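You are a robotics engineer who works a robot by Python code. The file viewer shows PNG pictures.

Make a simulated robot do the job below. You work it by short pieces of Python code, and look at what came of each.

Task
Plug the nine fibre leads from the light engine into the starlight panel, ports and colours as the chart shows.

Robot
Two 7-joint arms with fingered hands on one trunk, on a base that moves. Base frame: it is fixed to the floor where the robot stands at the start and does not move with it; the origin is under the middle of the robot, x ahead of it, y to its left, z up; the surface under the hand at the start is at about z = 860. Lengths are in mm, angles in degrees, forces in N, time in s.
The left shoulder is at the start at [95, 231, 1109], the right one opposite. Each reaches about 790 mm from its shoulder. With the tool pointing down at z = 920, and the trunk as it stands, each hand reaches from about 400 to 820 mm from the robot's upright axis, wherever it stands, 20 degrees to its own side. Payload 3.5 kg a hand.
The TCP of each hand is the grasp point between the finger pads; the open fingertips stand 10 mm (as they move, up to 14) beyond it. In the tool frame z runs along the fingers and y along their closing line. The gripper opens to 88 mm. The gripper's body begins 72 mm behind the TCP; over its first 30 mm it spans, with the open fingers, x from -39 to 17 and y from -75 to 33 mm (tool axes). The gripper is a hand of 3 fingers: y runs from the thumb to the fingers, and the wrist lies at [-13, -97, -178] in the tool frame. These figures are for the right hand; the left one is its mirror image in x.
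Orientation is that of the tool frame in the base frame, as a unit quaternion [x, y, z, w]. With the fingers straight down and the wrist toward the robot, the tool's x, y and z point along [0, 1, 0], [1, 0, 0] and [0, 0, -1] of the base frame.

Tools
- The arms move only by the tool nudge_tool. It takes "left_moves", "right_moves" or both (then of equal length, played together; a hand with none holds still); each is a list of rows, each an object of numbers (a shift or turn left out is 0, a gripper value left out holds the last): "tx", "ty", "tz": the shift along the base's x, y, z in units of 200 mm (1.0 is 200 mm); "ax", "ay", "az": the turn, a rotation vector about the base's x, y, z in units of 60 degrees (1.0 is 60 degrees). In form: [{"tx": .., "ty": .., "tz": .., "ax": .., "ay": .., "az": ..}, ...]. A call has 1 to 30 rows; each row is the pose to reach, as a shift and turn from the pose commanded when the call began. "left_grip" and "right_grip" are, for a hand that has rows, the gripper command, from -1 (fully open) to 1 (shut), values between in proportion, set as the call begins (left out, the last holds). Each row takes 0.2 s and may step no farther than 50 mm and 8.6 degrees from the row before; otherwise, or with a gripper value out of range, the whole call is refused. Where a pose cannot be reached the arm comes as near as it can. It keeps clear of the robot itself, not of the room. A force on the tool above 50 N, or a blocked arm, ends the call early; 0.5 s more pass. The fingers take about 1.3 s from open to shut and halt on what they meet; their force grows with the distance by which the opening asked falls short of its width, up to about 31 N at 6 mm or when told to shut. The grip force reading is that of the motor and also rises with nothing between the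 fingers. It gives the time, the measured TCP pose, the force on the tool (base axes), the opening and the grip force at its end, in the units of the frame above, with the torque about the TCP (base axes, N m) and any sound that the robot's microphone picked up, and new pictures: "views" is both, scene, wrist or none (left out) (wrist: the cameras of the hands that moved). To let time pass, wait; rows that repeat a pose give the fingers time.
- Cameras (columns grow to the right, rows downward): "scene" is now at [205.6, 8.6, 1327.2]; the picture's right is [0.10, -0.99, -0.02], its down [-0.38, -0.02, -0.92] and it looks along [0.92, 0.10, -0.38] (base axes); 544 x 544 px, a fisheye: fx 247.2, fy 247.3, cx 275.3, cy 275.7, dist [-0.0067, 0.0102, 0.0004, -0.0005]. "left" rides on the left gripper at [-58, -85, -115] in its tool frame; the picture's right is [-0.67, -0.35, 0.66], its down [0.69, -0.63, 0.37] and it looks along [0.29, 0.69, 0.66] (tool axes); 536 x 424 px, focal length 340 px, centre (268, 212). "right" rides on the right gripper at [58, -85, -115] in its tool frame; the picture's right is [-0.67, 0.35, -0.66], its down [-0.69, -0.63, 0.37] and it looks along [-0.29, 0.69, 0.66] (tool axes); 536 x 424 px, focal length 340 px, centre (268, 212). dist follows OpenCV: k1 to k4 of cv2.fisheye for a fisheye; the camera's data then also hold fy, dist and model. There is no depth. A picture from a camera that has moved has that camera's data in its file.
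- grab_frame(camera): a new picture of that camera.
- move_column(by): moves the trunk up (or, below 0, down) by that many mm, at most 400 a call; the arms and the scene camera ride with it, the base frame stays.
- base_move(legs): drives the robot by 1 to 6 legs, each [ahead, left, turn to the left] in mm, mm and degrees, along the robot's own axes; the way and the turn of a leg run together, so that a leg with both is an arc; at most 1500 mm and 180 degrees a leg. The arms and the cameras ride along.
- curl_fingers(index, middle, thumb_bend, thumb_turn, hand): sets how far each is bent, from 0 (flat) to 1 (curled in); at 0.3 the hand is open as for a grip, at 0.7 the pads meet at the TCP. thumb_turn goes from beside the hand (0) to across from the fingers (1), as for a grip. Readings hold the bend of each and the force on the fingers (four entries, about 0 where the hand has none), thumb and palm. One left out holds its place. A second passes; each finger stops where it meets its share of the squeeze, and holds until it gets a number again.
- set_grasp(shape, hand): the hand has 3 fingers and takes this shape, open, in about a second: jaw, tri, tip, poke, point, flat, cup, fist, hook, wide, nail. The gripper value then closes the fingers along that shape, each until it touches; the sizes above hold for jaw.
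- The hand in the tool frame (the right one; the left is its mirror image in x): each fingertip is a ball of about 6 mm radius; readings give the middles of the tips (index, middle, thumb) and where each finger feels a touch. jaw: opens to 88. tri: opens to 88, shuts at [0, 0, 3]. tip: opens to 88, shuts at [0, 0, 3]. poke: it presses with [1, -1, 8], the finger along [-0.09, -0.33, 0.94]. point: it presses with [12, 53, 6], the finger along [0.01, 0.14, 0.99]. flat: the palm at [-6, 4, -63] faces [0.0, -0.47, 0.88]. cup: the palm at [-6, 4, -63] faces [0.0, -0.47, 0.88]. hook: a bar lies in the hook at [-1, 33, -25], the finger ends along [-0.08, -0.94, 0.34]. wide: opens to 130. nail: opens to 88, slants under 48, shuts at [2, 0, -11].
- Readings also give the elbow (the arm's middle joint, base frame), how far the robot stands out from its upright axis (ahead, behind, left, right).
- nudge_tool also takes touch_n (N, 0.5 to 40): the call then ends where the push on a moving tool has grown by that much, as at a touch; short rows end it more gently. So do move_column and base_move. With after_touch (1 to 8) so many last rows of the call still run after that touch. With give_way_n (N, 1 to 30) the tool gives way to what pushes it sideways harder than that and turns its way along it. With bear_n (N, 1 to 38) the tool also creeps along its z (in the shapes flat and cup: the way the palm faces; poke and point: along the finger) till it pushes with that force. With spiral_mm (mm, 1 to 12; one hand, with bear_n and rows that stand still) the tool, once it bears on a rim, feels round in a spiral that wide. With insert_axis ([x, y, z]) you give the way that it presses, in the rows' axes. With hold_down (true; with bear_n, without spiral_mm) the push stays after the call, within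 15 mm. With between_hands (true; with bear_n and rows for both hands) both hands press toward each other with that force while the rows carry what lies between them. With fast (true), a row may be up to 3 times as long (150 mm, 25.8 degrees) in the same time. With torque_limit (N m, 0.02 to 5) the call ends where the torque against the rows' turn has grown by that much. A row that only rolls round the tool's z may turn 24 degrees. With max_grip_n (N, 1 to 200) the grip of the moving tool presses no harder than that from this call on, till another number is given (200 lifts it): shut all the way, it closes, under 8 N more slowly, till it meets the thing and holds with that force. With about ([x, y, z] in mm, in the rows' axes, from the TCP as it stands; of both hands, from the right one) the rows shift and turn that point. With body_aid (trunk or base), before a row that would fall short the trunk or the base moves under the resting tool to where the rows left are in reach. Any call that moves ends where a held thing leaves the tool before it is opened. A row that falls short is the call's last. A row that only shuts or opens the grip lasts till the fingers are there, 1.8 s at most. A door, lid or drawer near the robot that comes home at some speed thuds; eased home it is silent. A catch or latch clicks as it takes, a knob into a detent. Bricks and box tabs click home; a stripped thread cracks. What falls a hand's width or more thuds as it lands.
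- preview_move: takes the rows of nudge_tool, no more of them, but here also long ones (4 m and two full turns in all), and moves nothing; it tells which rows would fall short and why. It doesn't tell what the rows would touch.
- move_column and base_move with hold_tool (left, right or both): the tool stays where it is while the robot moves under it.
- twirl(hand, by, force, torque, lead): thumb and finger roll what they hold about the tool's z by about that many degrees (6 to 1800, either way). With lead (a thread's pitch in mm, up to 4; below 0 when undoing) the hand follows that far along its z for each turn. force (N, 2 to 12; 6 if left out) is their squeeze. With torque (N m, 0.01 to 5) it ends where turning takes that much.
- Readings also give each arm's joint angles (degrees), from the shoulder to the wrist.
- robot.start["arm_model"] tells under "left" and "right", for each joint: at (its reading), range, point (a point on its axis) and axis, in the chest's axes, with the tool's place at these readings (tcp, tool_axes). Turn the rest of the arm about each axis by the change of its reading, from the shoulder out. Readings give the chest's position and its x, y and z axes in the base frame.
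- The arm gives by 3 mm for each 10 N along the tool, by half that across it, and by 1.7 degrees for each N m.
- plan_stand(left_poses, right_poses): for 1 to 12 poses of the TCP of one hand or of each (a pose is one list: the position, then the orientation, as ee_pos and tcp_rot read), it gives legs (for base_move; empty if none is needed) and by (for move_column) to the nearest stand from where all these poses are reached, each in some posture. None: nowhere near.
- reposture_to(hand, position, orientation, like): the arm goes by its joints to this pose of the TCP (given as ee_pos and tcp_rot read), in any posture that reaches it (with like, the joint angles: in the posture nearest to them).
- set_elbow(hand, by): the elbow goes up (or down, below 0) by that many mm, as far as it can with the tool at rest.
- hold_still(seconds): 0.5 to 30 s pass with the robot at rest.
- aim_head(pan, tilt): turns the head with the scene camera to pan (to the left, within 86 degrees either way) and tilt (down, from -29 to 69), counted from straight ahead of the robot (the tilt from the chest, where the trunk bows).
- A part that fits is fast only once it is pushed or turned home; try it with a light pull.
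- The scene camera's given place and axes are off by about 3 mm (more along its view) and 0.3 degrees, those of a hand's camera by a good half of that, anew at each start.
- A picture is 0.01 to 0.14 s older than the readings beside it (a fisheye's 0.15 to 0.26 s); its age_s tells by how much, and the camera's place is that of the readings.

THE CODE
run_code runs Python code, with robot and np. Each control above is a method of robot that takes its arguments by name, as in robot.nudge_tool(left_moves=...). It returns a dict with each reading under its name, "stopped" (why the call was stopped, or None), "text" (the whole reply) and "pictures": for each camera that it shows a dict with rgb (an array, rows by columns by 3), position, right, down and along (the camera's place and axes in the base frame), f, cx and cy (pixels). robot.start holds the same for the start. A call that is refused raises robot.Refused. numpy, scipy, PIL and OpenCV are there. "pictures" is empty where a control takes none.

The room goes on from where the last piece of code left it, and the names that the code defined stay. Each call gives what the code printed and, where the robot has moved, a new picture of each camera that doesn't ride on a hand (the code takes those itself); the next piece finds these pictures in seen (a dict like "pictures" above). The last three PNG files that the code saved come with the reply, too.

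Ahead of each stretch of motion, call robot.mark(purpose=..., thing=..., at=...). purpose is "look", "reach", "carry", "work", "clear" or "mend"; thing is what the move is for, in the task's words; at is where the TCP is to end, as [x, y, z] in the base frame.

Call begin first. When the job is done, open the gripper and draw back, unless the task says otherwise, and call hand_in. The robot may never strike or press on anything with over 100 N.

Request:
begin()

```text
The code runs in /workdir/runs/start0.
time: 0.0
left_ee_pos: [483.7, 110.5, 1192.7]
left_tcp_rot: [0.707, 0.708, -0.001, -0.001]
left_ft_force: [0.8, -0.5, -0.5]
left_torque: [0.0, -0.01, 0.05]
left_grip_width: 87.7
left_grip_force: 0.1
left_shape: jaw
left_bend: [0.3, 0.3, 0.3, 0.97]
left_finger forces: [0.0, 0.0, 0.0, 0.0, 0.0, 0.0]
left_fingertips: [[-5.3, 49.3, 2.4], [9.0, 50.0, 3.3], [-0.1, -49.8, 1.4]]
left_joint angles: [129.4, 64.6, -67.9, 104.7, 132.1, -118.2, 109.6]
left_elbow: [296.8, 379.4, 1273.9]
right_ee_pos: [457.4, -282.5, 1229.9]
right_tcp_rot: [0.707, 0.707, -0.001, -0.001]
right_ft_force: [-0.4, 0.1, 0.4]
right_torque: [-0.02, 0.01, 0.01]
right_grip_width: 87.6
right_grip_force: 0.2
right_shape: jaw
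right_bend: [0.3, 0.3, 0.3, 0.97]
right_finger forces: [0.0, 0.0, 0.0, 0.1, 0.0, 0.0]
right_fingertips: [[5.2, 49.4, 1.7], [-9.1, 49.7, 3.7], [0.4, -49.8, 1.3]]
right_joint angles: [140.9, 91.9, -81.4, 105.2, -115.4, 113.4, -172.5]
right_elbow: [190.2, -475.0, 1257.4]
trunk travel left (down, up): [-170.0, 285.0]
robot x, y, heading: [-0.1, -0.5, -0.0]
stands out: [547.0, 231.0, 443.0, 546.0]
chest position: [37.1, -1.3, 1089.1]
chest axes: [[0.9765, 0.0001, -0.2157], [0.0, 1.0, 0.0006], [0.2157, -0.0006, 0.9765]]
head pan, tilt: [5.8, 10.2]
at 0 s; pictures: scene
```

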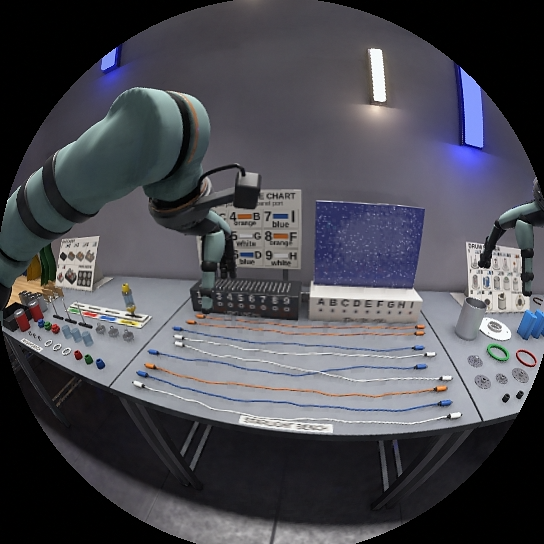

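```python
from PIL import Image
import cv2, json
print(robot.start.keys())
print({k:(v if k!='rgb' else v.shape) for k,v in robot.start['pictures']['scene'].items()})
print(robot.start['arm_model'])
P={}
for c in ['scene','left','right']:
    r=robot.grab_frame(camera=c)
    p=r['pictures'][c]; P[c]=p
    print(c,{k:(v if k!='rgb' else v.shape) for k,v in p.items()})
def save(p,name,box=None,s=2):
    im=Image.fromarray(p['rgb'] if isinstance(p,dict) else p)
    if box: im=im.crop(box)
    im=im.resize((int(im.width*s),int(im.height*s)),Image.LANCZOS); im.save(name)
save(P['scene'],'s.png',(110,170,490,450),4)
save(P['left'],'l.png'); save(P['right'],'r.png')
```

```text
dict_keys(['stopped', 'text', 'time', 'left_ee_pos', 'left_tcp_rot', 'left_ft_force', 'left_torque', 'left_grip_width', 'left_grip_force', 'left_shape', 'left_bend', 'left_finger forces', 'left_fingertips', 'left_joint angles', 'left_elbow', 'right_ee_pos', 'right_tcp_rot', 'right_ft_force', 'right_torque', 'right_grip_width', 'right_grip_force', 'right_shape', 'right_bend', 'right_finger forces', 'right_fingertips', 'right_joint angles', 'right_elbow', 'trunk travel left (down, up)', 'robot x, y, heading', 'stands out', 'chest position', 'chest axes', 'head pan, tilt', 'pictures', 'arm_model'])
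{'position': array([ 205.6,    8.6, 1327.2]), 'right': array([ 0.0993, -0.9948, -0.0225]), 'down': array([-0.3847, -0.0175, -0.9229]), 'along': array([ 0.9177,  0.1003, -0.3844]), 'f': 247.2, 'cx': 275.3, 'cy': 275.7, 'fy': 247.3, 'dist': array([-0.0067,  0.0102,  0.0004, -0.0005]), 'model': 'fisheye', 'age_s': 0.187, 'rgb': (544, 544, 3)}
{'left': {'at': [129.39, 64.57, -67.86, 104.72, 132.14, -118.2, 109.64], 'range': [[-66.0, 170.0], [-23.0, 147.0], [-147.0, 147.0], [2.0, 144.0], [-164.0, 164.0], [-164.0, 164.0], [-172.0, 172.0]], 'point': [[36.2, 173.6, 0.5], [51.5, 231.4, 31.6], [98.6, 283.5, 88.5], [216.7, 381.5, 235.8], [246.6, 306.3, 287.4], [274.6, 125.0, 351.7], [316.5, 125.0, 316.1]], 'axis': [[0.0009, -0.9555, -0.295], [-0.637, -0.2279, 0.7364], [-0.5213, -0.5763, -0.6293], [0.804, -0.0846, -0.5885], [-0.1441, 0.9326, -0.3309], [-0.9096, 0.2904, -0.2972], [-0.7614, 0.0006, 0.6482]], 'slides': [False, False, False, False, False, False, False], 'tcp': [407.9, 112.2, 199.3], 'tool_axes': [[-0.0004, 1.0, -0.0014], [0.976, 0.0007, 0.218], [0.218, -0.0013, -0.976]]}, 'right': {'at': [140.88, 91.93, -81.37, 105.17, -115.37, 113.41, -172.46], 'range': [[-66.0, 170.0], [-23.0, 147.0], [-147.0, 147.0], [2.0, 144.0], [-164.0, 164.0], [-164.0, 164.0], [-172.0, 172.0]], 'point': [[36.1, -172.4, 0.7], [48.6, -229.3, 34.6], [63.4, -307.1, 78.1], [112.0, -474.3, 200.3], [159.0, -430.2, 271.4], [241.3, -293.4, 382.3], [283.1, -293.4, 346.7]], 'axis': [[-0.0011, -0.9552, 0.2961], [0.7778, -0.1869, -0.6001], [0.1644, -0.8611, 0.4812], [-0.86, 0.1138, 0.4974], [0.4232, 0.7037, 0.5707], [0.3077, 0.8584, -0.4104], [0.7615, -0.0002, -0.6482]], 'slides': [False, False, False, False, False, False, False], 'tcp': [374.6, -280.7, 229.9], 'tool_axes': [[0.0006, 1.0, 0.0004], [0.9759, -0.0006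, 0.218], [0.218, 0.0003, -0.9759]]}}
scene {'position': array([ 205.6,    8.6, 1327.2]), 'right': array([ 0.0993, -0.9948, -0.0225]), 'down': array([-0.3847, -0.0175, -0.9229]), 'along': array([ 0.9177,  0.1003, -0.3844]), 'f': 247.2, 'cx': 275.3, 'cy': 275.7, 'fy': 247.3, 'dist': array([-0.0067,  0.0102,  0.0004, -0.0005]), 'model': 'fisheye', 'age_s': 0.187, 'rgb': (544, 544, 3)}
left {'position': array([ 398.4,   54.7, 1309.3]), 'right': array([-0.3485, -0.6698, -0.6556]), 'down': array([-0.6296,  0.6855, -0.3657]), 'along': array([ 0.6944,  0.2854, -0.6605]), 'f': 340.4, 'cx': 268.0, 'cy': 212.0, 'age_s': 0.05, 'rgb': (424, 536, 3)}
right {'position': array([ 372.2, -225.3, 1344.8]), 'right': array([ 0.3481, -0.6707,  0.6549]), 'down': array([-0.6283, -0.6855, -0.3681]), 'along': array([ 0.6958, -0.2833, -0.66  ]), 'f': 340.4, 'cx': 268.0, 'cy': 212.0, 'age_s': 0.035, 'rgb': (424, 536, 3)}
at 0 s; pictures: s.png, l.png, r.png
```

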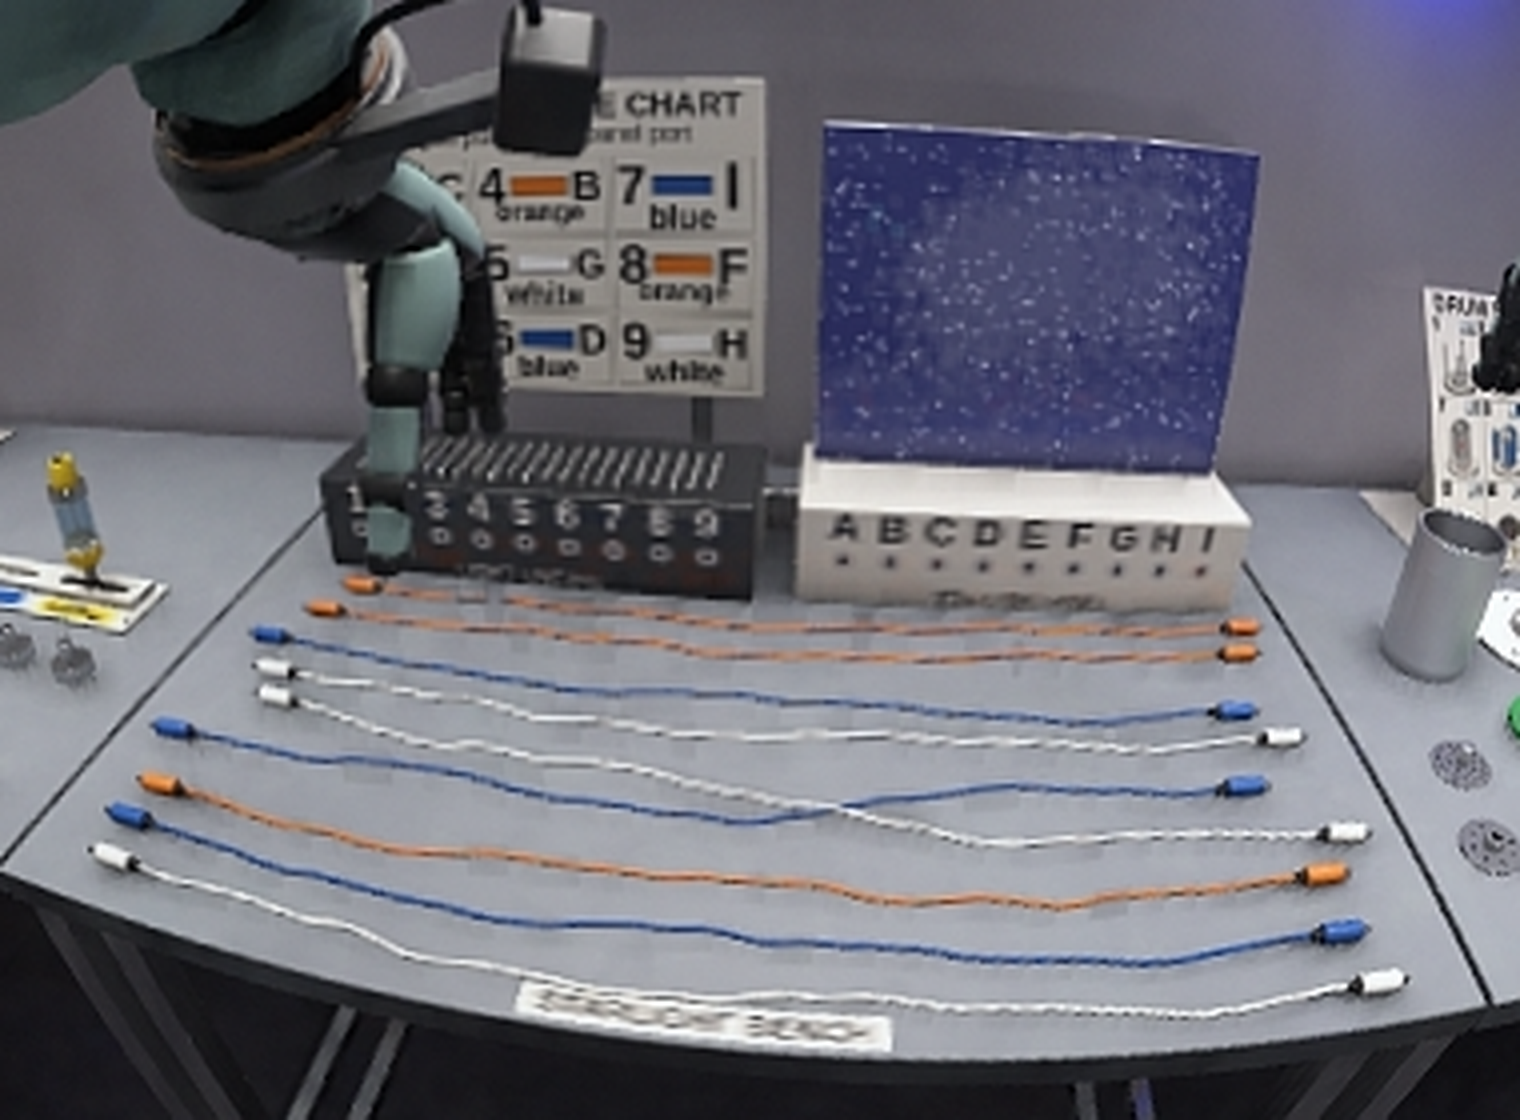

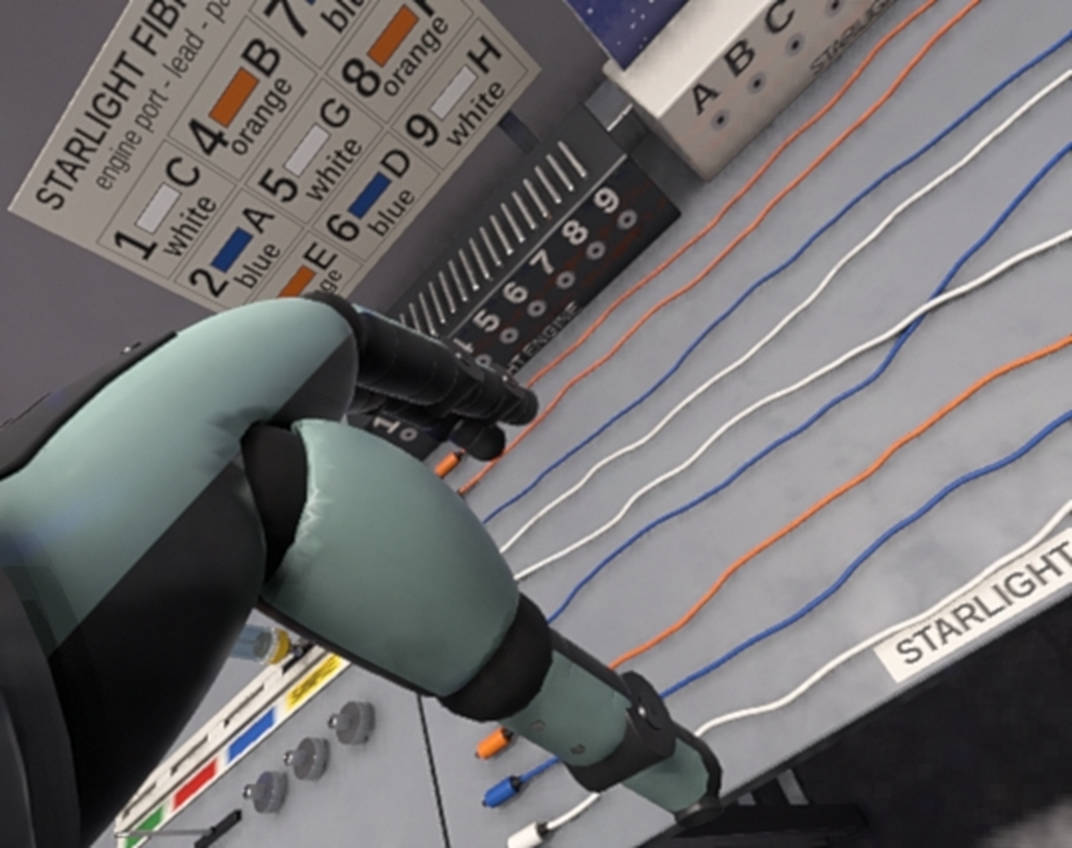

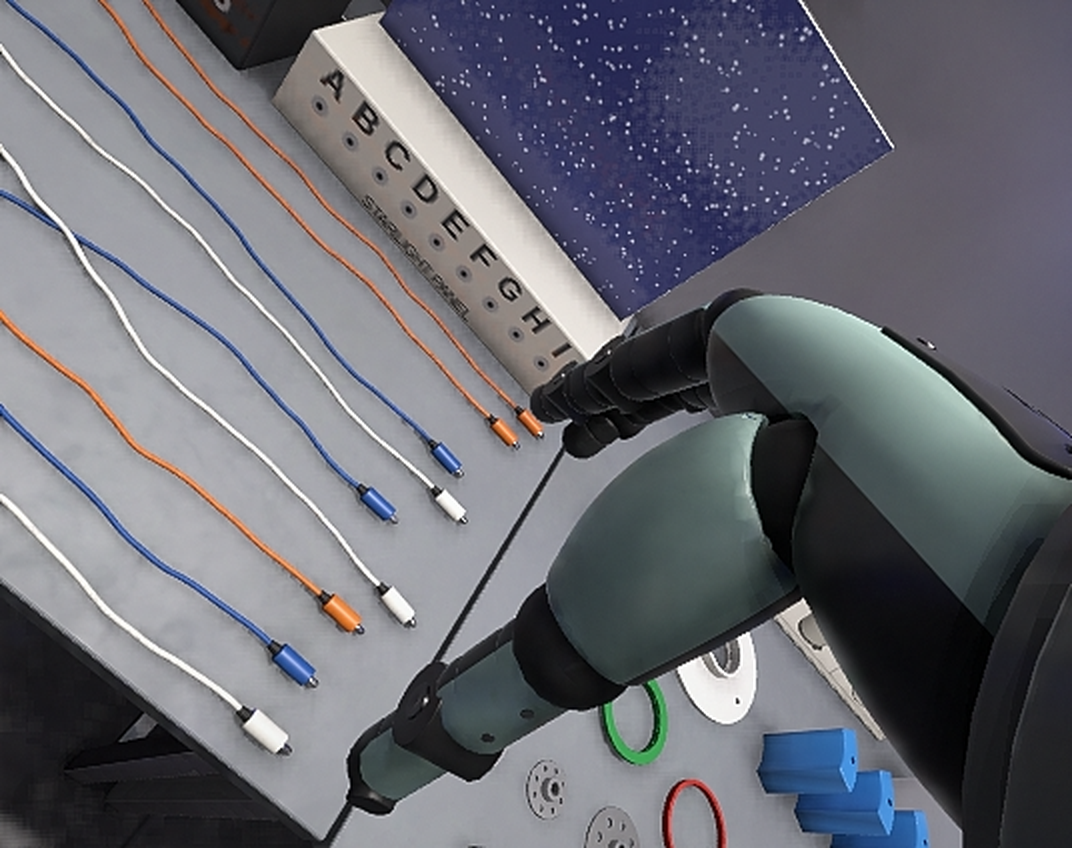

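```python
from scipy.spatial.transform import Rotation as Rot
from scipy.optimize import least_squares
from PIL import ImageDraw
def ray(p,u,v):
    if p.get('model')=='fisheye':
        x=(u-p['cx'])/p['f']; y=(v-p['cy'])/p['fy']; td=np.hypot(x,y); k=p['dist']; t=td
        for _ in range(20): t=td/(1+k[0]*t**2+k[1]*t**4+k[2]*t**6+k[3]*t**8)
        s=np.sin(t)/max(td,1e-9); d=np.array([x*s,y*s,np.cos(t)])
    else:
        d=np.array([(u-p['cx'])/p['f'],(v-p['cy'])/p['f'],1.]); d/=np.linalg.norm(d)
    return d[0]*p['right']+d[1]*p['down']+d[2]*p['along']
def proj(p,X):
    d=np.asarray(X,float)-p['position']; x,y,z=d@p['right'],d@p['down'],d@p['along']
    if p.get('model')=='fisheye':
        r=np.hypot(x,y); t=np.arctan2(r,z); k=p['dist']; td=t*(1+k[0]*t**2+k[1]*t**4+k[2]*t**6+k[3]*t**8)
        return np.array([p['cx']+p['f']*td*x/r,p['cy']+p['fy']*td*y/r])
    return np.array([p['cx']+p['f']*x/z,p['cy']+p['f']*y/z])
def onz(p,u,v,z):
    d=ray(p,u,v); return p['position']+d*(z-p['position'][2])/d[2]
def onx(p,u,v,x):
    d=ray(p,u,v); return p['position']+d*(x-p['position'][0])/d[0]
def tri(obs):
    A=np.zeros((3,3));b=np.zeros(3)
    for p,u,v in obs:
        d=ray(p,u,v);M=np.eye(3)-np.outer(d,d);A+=M;b+=M@p['position']
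    X=np.linalg.solve(A,b)
    return X,[np.round(proj(p,X)-[u,v],1) for p,u,v in obs]
def zoom(p,name,box,s=6,pts=None,grid=10):
    im=Image.fromarray(p['rgb']).crop(box); im=im.resize((im.width*s,im.height*s),Image.BICUBIC)
    d=ImageDraw.Draw(im)
    if grid:
      for u in range((box[0]//grid+1)*grid,box[2],grid):
        d.line([((u-box[0]+.5)*s,0),((u-box[0]+.5)*s,8)],fill='yellow'); d.text(((u-box[0]+.5)*s+2,8),str(u),fill='yellow')
      for v in range((box[1]//grid+1)*grid,box[3],grid):
        d.line([(0,(v-box[1]+.5)*s),(8,(v-box[1]+.5)*s)],fill='yellow'); d.text((10,(v-box[1]+.5)*s-4),str(v),fill='yellow')
    if pts is not None:
        for q in pts:
            x,y=(q[0]-box[0]+.5)*s,(q[1]-box[1]+.5)*s
            d.ellipse([x-2,y-2,x+2,y+2],fill='red')
    im.save(name)
np.set_printoptions(precision=1,suppress=True,linewidth=160)
def avg(c,n=8):
    ps=[robot.grab_frame(camera=c)['pictures'][c] for _ in range(n)]
    p=dict(ps[-1]); p['rgb']=np.mean([q['rgb'] for q in ps],0).round().astype(np.uint8); return p
P0={c:avg(c,4) for c in ['scene','left','right']}
zoom(P0['scene'],'s.png',(180,270,430,340),6)
zoom(P0['left'],'l.png',(180,0,440,250),5)
zoom(P0['right'],'r.png',(110,10,300,250),5)
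```

```text
at 0 s; pictures: s.png, l.png, r.png
```

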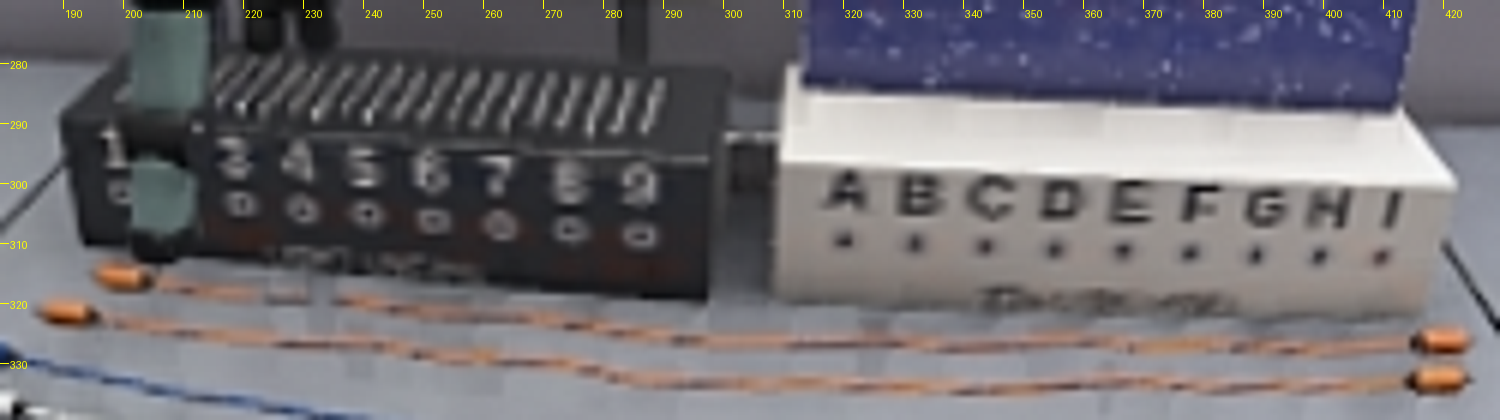

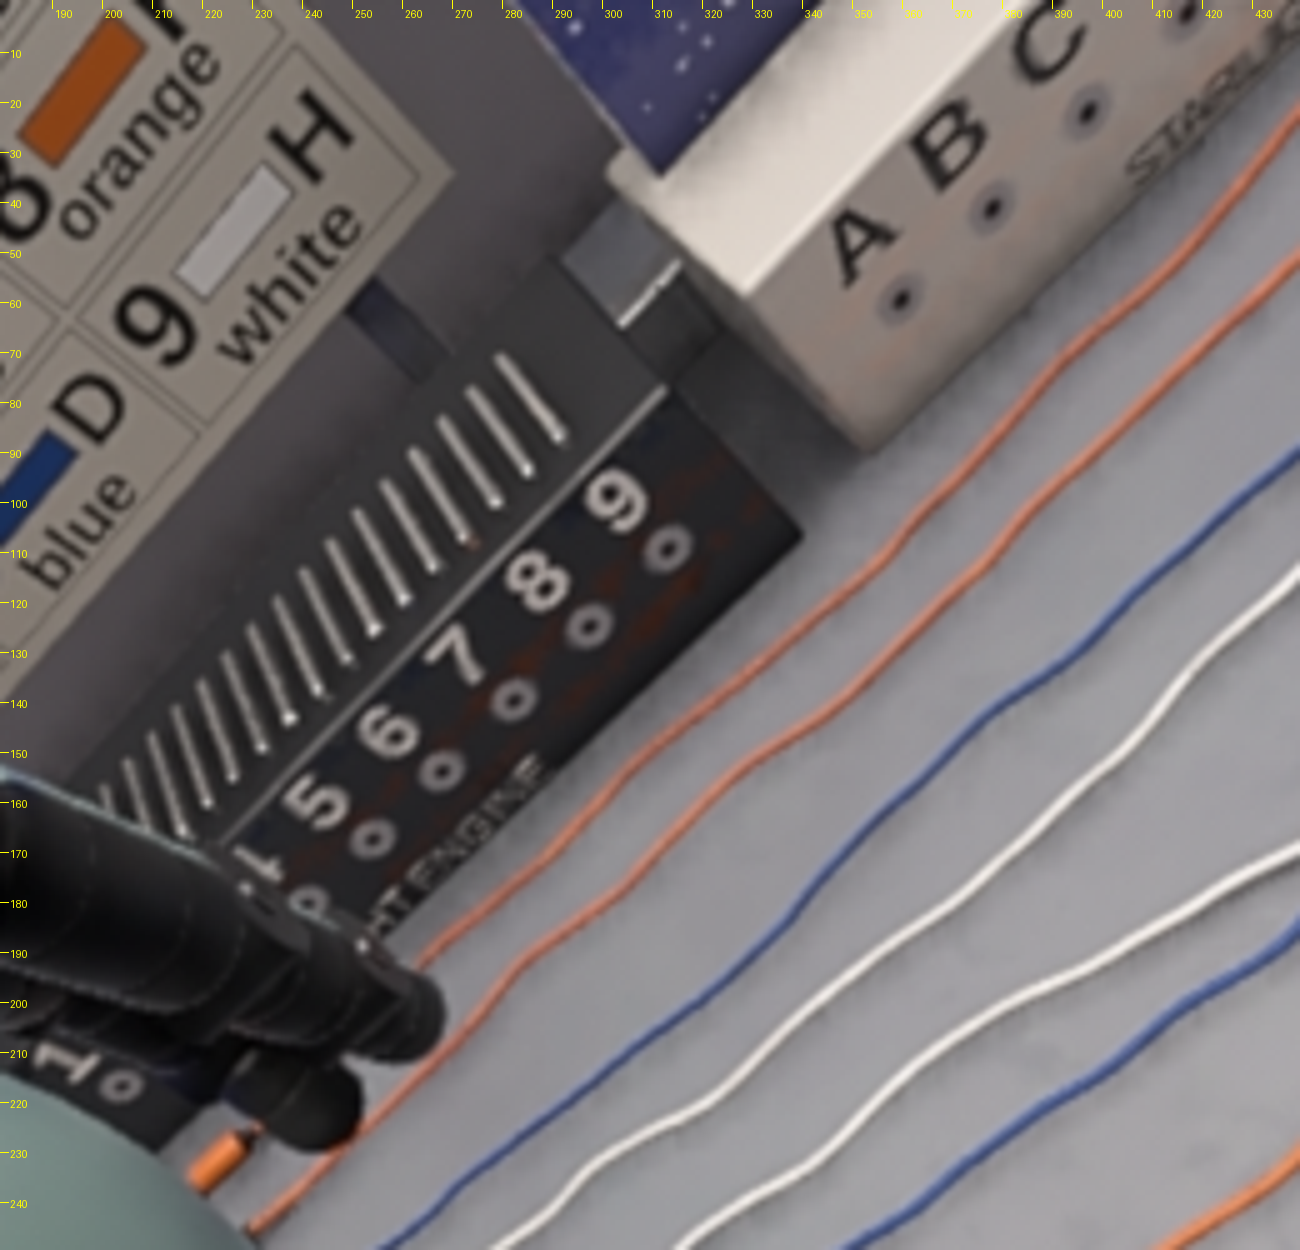

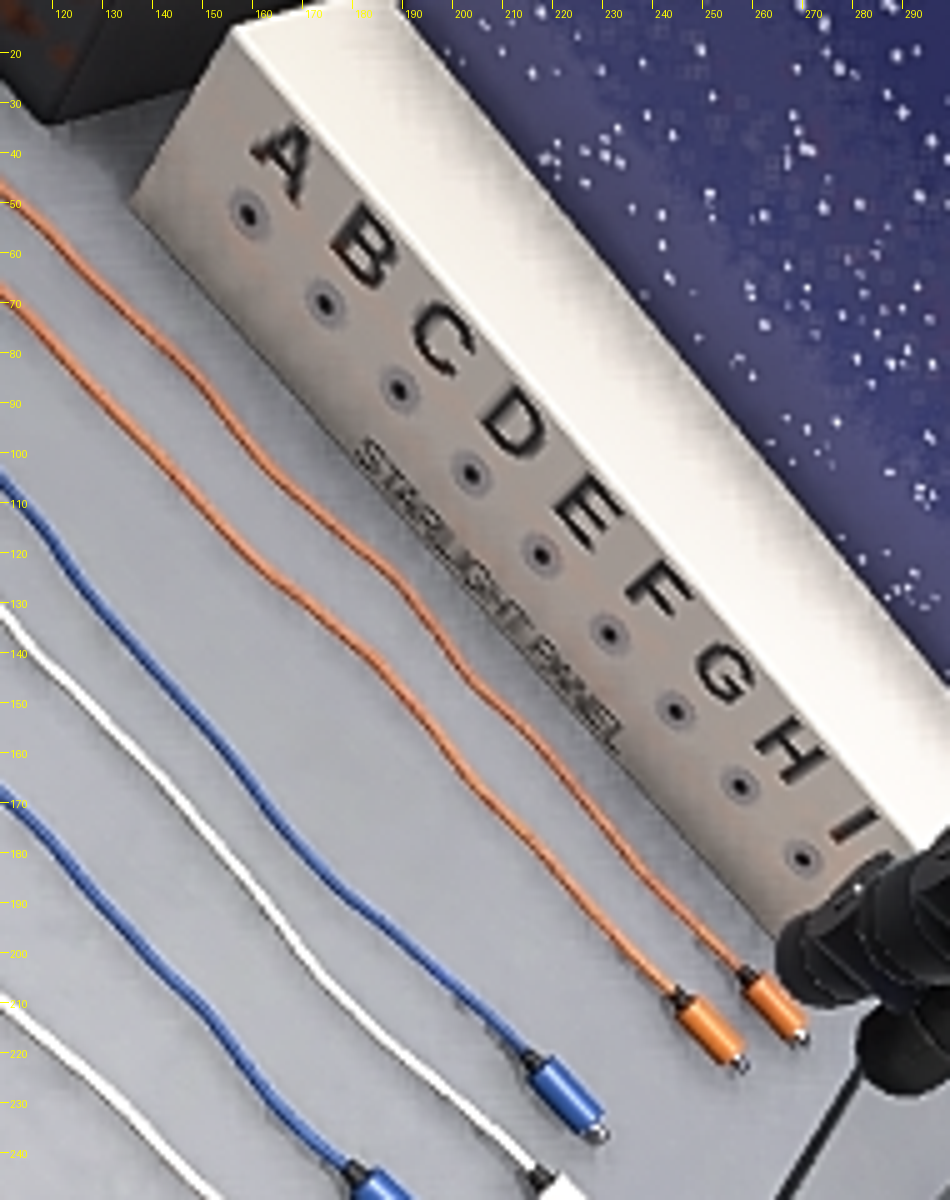

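```python
def zp(box,s,x,y): return (box[0]+x/s-.5, box[1]+y/s-.5)
bs=(180,270);bl=(180,0);br=(110,10)
S={'1':(122,193),'3':(240,204),'4':(303,210),'5':(367,214),'6':(433,221),'7':(500,226),'8':(570,230),'9':(640,235),
 'A':(845,240),'B':(915,243),'C':(986,246),'D':(1055,249),'E':(1123,250),'F':(1189,252),'G':(1255,255),'H':(1319,256),'I':(1382,257)}
L={'1':(122,1086),'4':(308,903),'5':(372,838),'6':(441,771),'7':(513,700),'8':(589,626),'9':(667,548),'A':(901,300),'B':(993,208),'C':(1088,112),'D':(1187,12)}
Rr={'A':(249,215),'B':(324,303),'C':(399,389),'D':(471,473),'E':(541,554),'F':(610,634),'G':(676,711),'H':(740,785),'I':(802,859)}
port0={}
for k in '123456789ABCDEFGHI':
    o=[]
    if k in S:o.append((P0['scene'],*zp(bs,6,*S[k])))
    if k in L:o.append((P0['left'],*zp(bl,5,*L[k])))
    if k in Rr:o.append((P0['right'],*zp(br,5,*Rr[k])))
    if len(o)>1:
        X,e=tri(o); port0[k]=X; print(k,X,e)
zoom(P0['scene'],'s.png',(120,300,220,400),10)
zoom(P0['scene'],'l.png',(390,315,480,425),10)
zoom(P0['right'],'r.png',(100,190,290,390),6)
```

```text
1 [988.3 388.5 883.9] [array([0.8, 0.1]), array([-1. ,  0.9])]
4 [959.2 255.2 895.9] [array([ 0.9, -0.1]), array([-0.9,  1.4])]
5 [949.  212.8 901.2] [array([ 0.9, -0.2]), array([-0.7,  1.4])]
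6 [945.2 172.5 900.8] [array([ 0.8, -0.3]), array([-0.5,  1.4])]
7 [935.3 131.2 905.2] [array([ 0.8, -0.4]), array([-0.4,  1.6])]
8 [923.7  90.1 910.9] [array([ 0.7, -0.5]), array([-0.3,  1.5])]
9 [919.   50.6 912. ] [array([ 0.7, -0.5]), array([-0.2,  1.6])]
A [928.9 -65.  903.9] [array([ 0.8, -0.1]), array([-0.6,  1.1]), array([-0.2, -0.5])]
B [ 924.2 -104.6  905.2] [array([ 0.8, -0.1]), array([-0.8,  1.2]), array([-0.3, -0.5])]
C [ 921.3 -144.6  905.5] [array([ 0.7, -0.1]), array([-0.7,  1.1]), array([-0.3, -0.4])]
D [ 918.7 -184.4  905.3] [array([ 0.7, -0.2]), array([-0.7,  1.1]), array([-0.3, -0.4])]
E [ 923.7 -224.6  900.1] [array([0.1, 0.2]), array([ 0.1, -0.5])]
F [ 923.1 -265.4  898.6] [array([0.2, 0.3]), array([ 0.2, -0.6])]
G [ 919.8 -305.9  898.5] [array([0.1, 0.2]), array([ 0.1, -0.4])]
H [ 915.2 -345.6  900. ] [array([0.1, 0.1]), array([ 0.1, -0.3])]
I [ 909.4 -385.1  901.9] [array([0.1, 0.2]), array([ 0.1, -0.4])]
at 0 s; pictures: s.png, l.png, r.png
```

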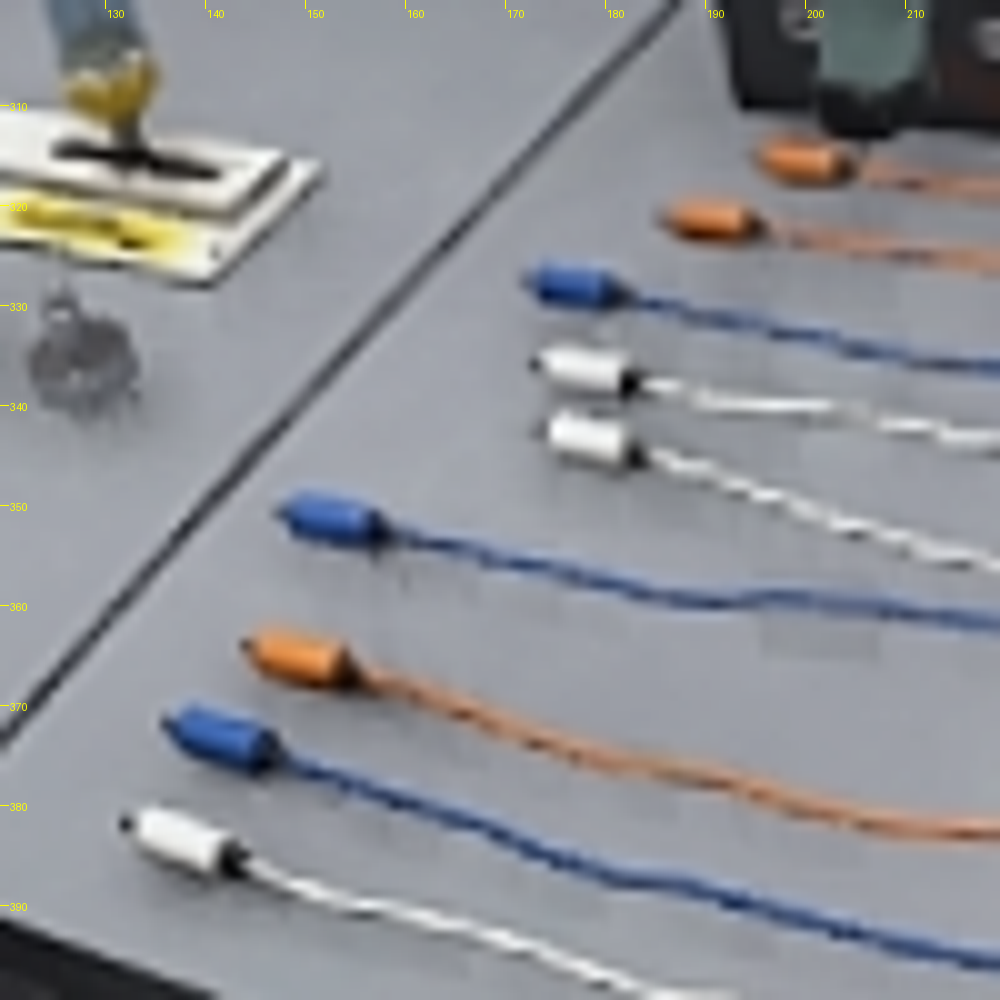

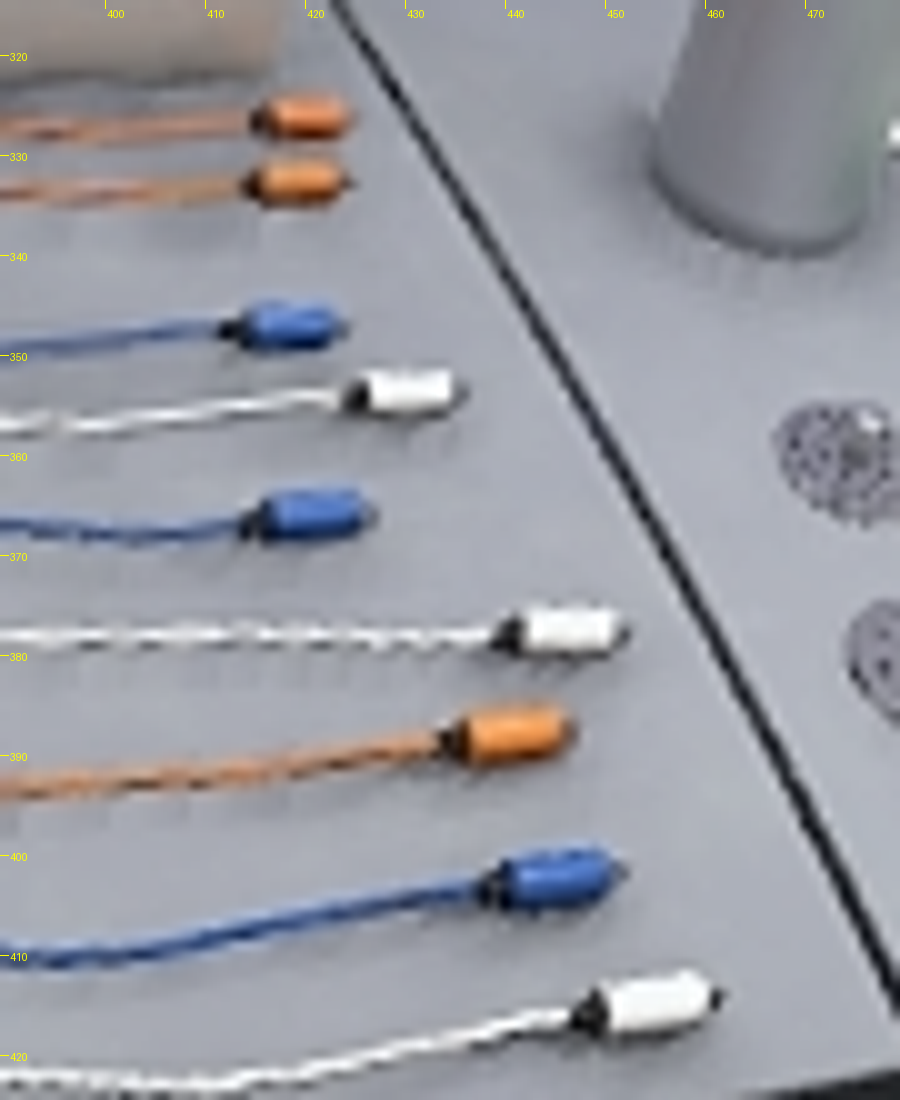

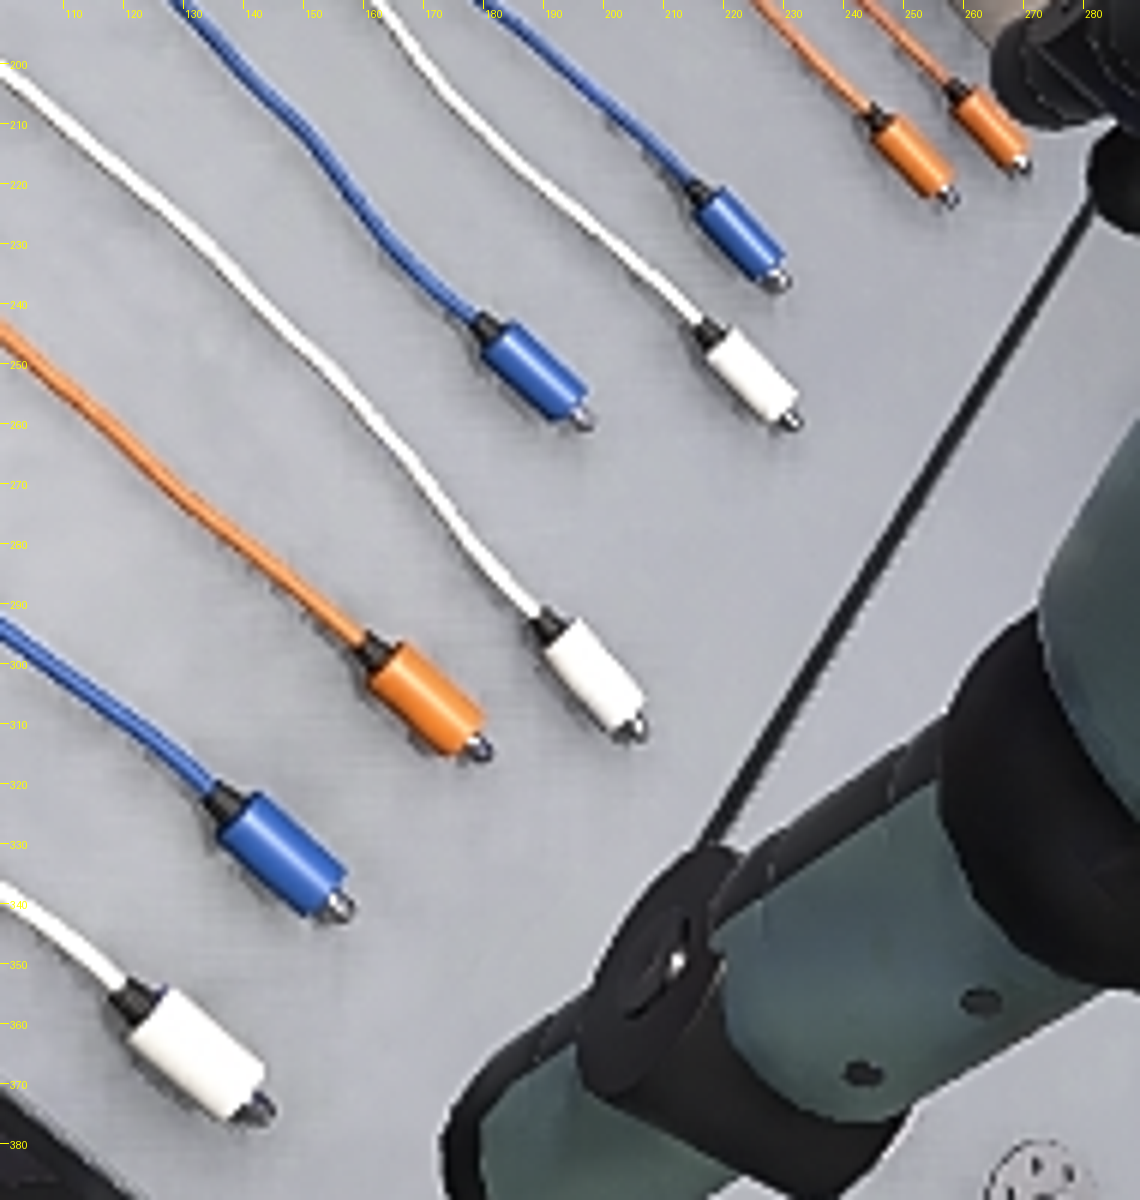

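```python
SL=[(805,163),(713,220),(575,285),(583,370),(589,437),(332,520),(298,660),(220,738),(180,840)]
SR=[(307,117),(301,182),(290,325),(407,392),(315,512),(570,630),(515,735),(559,880),(655,1003)]
RR=[(992,128),(912,156),(740,236),(752,375),(535,373),(596,676),(426,700),(283,855),(197,1053)]
obs=[]
for k in S: obs.append(('scene',k,zp(bs,6,*S[k])))
for k in L: obs.append(('left',k,zp(bl,5,*L[k])))
for k in Rr: obs.append(('right',k,zp(br,5,*Rr[k])))
for i in range(9):
    obs.append(('scene','l%d'%i,zp((120,300),10,*SL[i])))
    obs.append(('scene','r%d'%i,zp((390,315),10,*SR[i])))
    obs.append(('right','r%d'%i,zp((100,190),6,*RR[i])))
    print(i,tri([(P0['scene'],*zp((390,315),10,*SR[i])),(P0['right'],*zp((100,190),6,*RR[i]))]))
obs+= [('left','l0',zp(bl,5,217,1163)),('left','l6',zp((0,0),2,492,742)),('left','l7',zp((0,0),2,501,791)),('left','l8',zp((0,0),2,527,836))]
def corr(p,c):
    q=dict(p); R=Rot.from_rotvec(np.radians(c[3:6])).as_matrix()
    B=np.array([p['right'],p['down'],p['along']]).T
    B2=B@R
    q['right'],q['down'],q['along']=B2.T; q['position']=p['position']+B@c[:3]; return q
def model(x):
    pts={}
    e=x[18:22];a=x[22:26];pitch=x[26];zp_=x[27]
    for i,k in enumerate('123456789'): pts[k]=np.array([e[0]+(i-4)*pitch*np.sin(e[3]),e[1]-(i-4)*pitch*np.cos(e[3]),e[2]])
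    for i,k in enumerate('ABCDEFGHI'): pts[k]=np.array([a[0]+(i-4)*pitch*np.sin(a[3]),a[1]-(i-4)*pitch*np.cos(a[3]),a[2]])
    for i in range(9):
        pts['l%d'%i]=np.array([*x[28+2*i:30+2*i],zp_]); pts['r%d'%i]=np.array([*x[46+2*i:48+2*i],zp_])
    return pts
def res(x):
    cs={c:corr(P0[c],x[6*i:6*i+6]) for i,c in enumerate(['scene','left','right'])}
    pts=model(x); r=[]
    for c,k,uv in obs: r+=list((proj(cs[c],pts[k])-uv)/0.3)
    r+=list(x[:18]/np.array([2,2,3,.2,.2,.2]+[1.2,1.2,1.8,.15,.15,.15]*2))
    return np.array(r)
x0=np.r_[np.zeros(18),[940,210,903,0],[920,-225,903,0],40,867,np.array([onz(P0['scene'],*zp((120,300),10,*s),867)[:2] for s in SL]).ravel(),np.array([onz(P0['scene'],*zp((390,315),10,*s),867)[:2] for s in SR]).ravel()]
sol=least_squares(res,x0); print(sol.cost,len(sol.fun)); np.set_printoptions(precision=2)
print(sol.x[:18].reshape(3,6)); print(sol.x[18:28], np.degrees(sol.x[[21,25]]))
W0=model(sol.x)
for k in W0: print(k,W0[k])
```

```text
0 (array([ 874.1, -423.1,  865.3]), [array([0.1, 0.1]), array([ 0. , -0.4])])
1 (array([ 834.2, -402.3,  867. ]), [array([ 0., -0.]), array([-0., -0.])])
2 (array([ 760.2, -367.9,  865.7]), [array([0.1, 0.1]), array([ 0. , -0.4])])
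3 (array([ 724.3, -394.9,  866. ]), [array([0.1, 0. ]), array([-0. , -0.1])])
4 (array([ 673.9, -340.4,  868.4]), [array([0.1, 0. ]), array([-0. , -0.1])])
5 (array([ 617.5, -401.5,  867.7]), [array([-0.1, -0.1]), array([-0.1,  0.3])])
6 (array([ 583.6, -366.8,  867.6]), [array([-0.2, -0.2]), array([-0.1,  0.6])])
7 (array([ 535.1, -359.4,  866.6]), [array([-0.2, -0.2]), array([-0.1,  0.7])])
8 (array([ 491.7, -367.9,  868.6]), [array([-0.3, -0.2]), array([-0.1,  0.9])])
13.196034704877725 154
[[ 0.84  0.34  3.93  0.08  0.23  0.2 ]
 [-0.2   0.41  0.5  -0.11  0.   -0.08]
 [ 0.32  0.3  -1.45  0.03 -0.02 -0.04]]
[ 941.98  209.32  905.8    -0.08  916.47 -224.61  904.85   -0.07   39.99  867.68] [-4.79 -3.9 ]
1 [955.34 368.71 905.8 ]
2 [952.   328.86 905.8 ]
3 [948.66 289.01 905.8 ]
4 [945.32 249.17 905.8 ]
5 [941.98 209.32 905.8 ]
6 [938.64 169.48 905.8 ]
7 [935.3  129.63 905.8 ]
8 [931.96  89.78 905.8 ]
9 [928.61  49.94 905.8 ]
A [927.36 -65.04 904.85]
B [ 924.63 -104.93  904.85]
C [ 921.91 -144.83  904.85]
D [ 919.19 -184.72  904.85]
E [ 916.47 -224.61  904.85]
F [ 913.74 -264.5   904.85]
G [ 911.02 -304.4   904.85]
H [ 908.3  -344.29  904.85]
I [ 905.58 -384.18  904.85]
l0 [918.19 362.56 867.68]
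r0 [ 870.91 -422.35  867.68]
l1 [877.1  381.23 867.68]
r1 [ 833.32 -402.3   867.68]
l2 [830.5  415.3  867.68]
r2 [ 757.95 -367.42  867.68]
l3 [784.21 390.6  867.68]
r3 [ 722.61 -394.4   867.68]
l4 [750.79 373.08 867.68]
r4 [ 674.02 -340.74  867.68]
l5 [694.86 439.49 867.68]
r5 [ 617.45 -401.53  867.68]
l6 [634.7  418.58 867.68]
r6 [ 583.78 -366.66  867.68]
l7 [598.04 424.98 867.68]
r7 [ 534.79 -358.75  867.68]
l8 [558.98 414.45 867.68]
r8 [ 492.12 -367.96  867.68]
at 0 s; pictures: none, as the robot has not moved
```

```python
C0={c:corr(P0[c],sol.x[6*i:6*i+6]) for i,c in enumerate(['scene','left','right'])}
for x,y in [(5,872),(400,995),(800,1062),(1200,1050),(1490,1003)]:
    print('edge',onz(C0['scene'],*zp((110,170),4,x,y),860))
print('edge L',onz(C0['left'],*zp((0,0),2,900,690),860),onz(C0['left'],*zp((0,0),2,650,845),860))
print('edge R',onz(C0['right'],*zp((0,0),2,5,582),860),onz(C0['right'],*zp((0,0),2,320,835),860))
print('panel top-left front',tri([(C0['left'],*zp(bl,5,745,293)),(C0['right'],*zp(br,5,235,30)),(C0['scene'],*zp(bs,6,780,160))]))
print('panel bottom-left front',tri([(C0['left'],*zp(bl,5,872,455)),(C0['right'],*zp(br,5,130,205))]))
print('engine bottom right',tri([(C0['left'],*zp(bl,5,803,537)),(C0['right'],*zp(br,5,48,125))]))
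print('engine top right',tri([(C0['left'],*zp(bl,5,668,388)),(C0['scene'],*zp(bs,6,712,158))]))
print('star bottom left',tri([(C0['left'],*zp(bl,5,662,178)),(C0['scene'],*zp(bs,6,802,88))]))
print('star top right',tri([(C0['right'],*zp((0,0),2,893,147)),(C0['scene'],*zp((110,170),4,1258,155))]))
print('engine bl',onz(C0['scene'],*zp(bs,6,82,245),860),'panel br',onz(C0['scene'],*zp(bs,6,1420,312),860))
def Rdown(psi):
    c,s=np.cos(np.radians(psi)),np.sin(np.radians(psi))
    return np.array([[-s,c,0],[c,s,0],[0,0,-1.]]).T
def rot(ax,deg): return Rot.from_rotvec(np.radians(deg)*np.asarray(ax,float)/np.linalg.norm(ax)).as_matrix()
def pose(p,R): return [float(v) for v in list(p)+list(Rot.from_matrix(R).as_quat())]
for tilt in [0,15,30]:
    Lp=[pose(W0[k]-[20,0,0],rot([0,-1,0],tilt)@Rdown(-94)) for k in '19']+[pose(W0[k],rot([-1,0,0],-tilt)@Rdown(-4)) for k in ['l0','l8']]
    Rp=[pose(W0[k]-[20,0,0],rot([0,-1,0],tilt)@Rdown(86)) for k in 'AI']+[pose(W0[k],rot([1,0,0],-tilt)@Rdown(-4)) for k in ['r0','r8']]
    r=robot.plan_stand(left_poses=Lp,right_poses=Rp); print(tilt,r['text'])
    r=robot.plan_stand(left_poses=Lp[:3],right_poses=Rp[:3]); print(tilt,r['text'])
save(P0['scene'],'s.png',(60,330,544,544),3)
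```

```text
edge [525.83 495.28 860.  ]
edge [505.25 192.92 860.  ]
edge [484.49 -24.54 860.  ]
edge [ 473.87 -241.72  860.  ]
edge [ 461.53 -444.21  860.  ]
edge L [500.61 131.31 860.  ] [509.48 324.68 860.  ]
edge R [ 478.86 -193.25  860.  ] [ 463.29 -440.17  860.  ]
panel top-left front (array([932.01, -27.25, 952.65]), [array([-0.1, -0.1]), array([-0. , -0.2]), array([0.1, 0.1])])
panel bottom-left front (array([932.42, -26.35, 861.57]), [array([ 0. , -0.1]), array([-0.1, -0.1])])
engine bottom right (array([930.53,  11.64, 860.57]), [array([-0.1, -0.2]), array([-0.2,  0. ])])
engine top right (array([915.74,  11.61, 961.57]), [array([ 0.4, -0.8]), array([-0.4,  0.1])])
star bottom left (array([1003.64,  -41.45,  964.1 ]), [array([ 0.3, -0.1]), array([-0.1, -0.1])])
star top right (array([ 994.73, -419.65, 1252.92]), [array([-0.5,  0.5]), array([-0.1, -0.3])])
engine bl [966.   409.78 860.  ] panel br [ 913.3  -425.88  860.  ]
0 legs: None
by: None
0 legs: [[375.0, 0.0, 0.0]]
by: 0.0
15 legs: None
by: None
15 legs: [[375.0, 0.0, 0.0]]
by: 0.0
30 legs: None
by: None
30 legs: [[375.0, 0.0, 0.0]]
by: 0.0
at 0 s; pictures: scene, s.png
```

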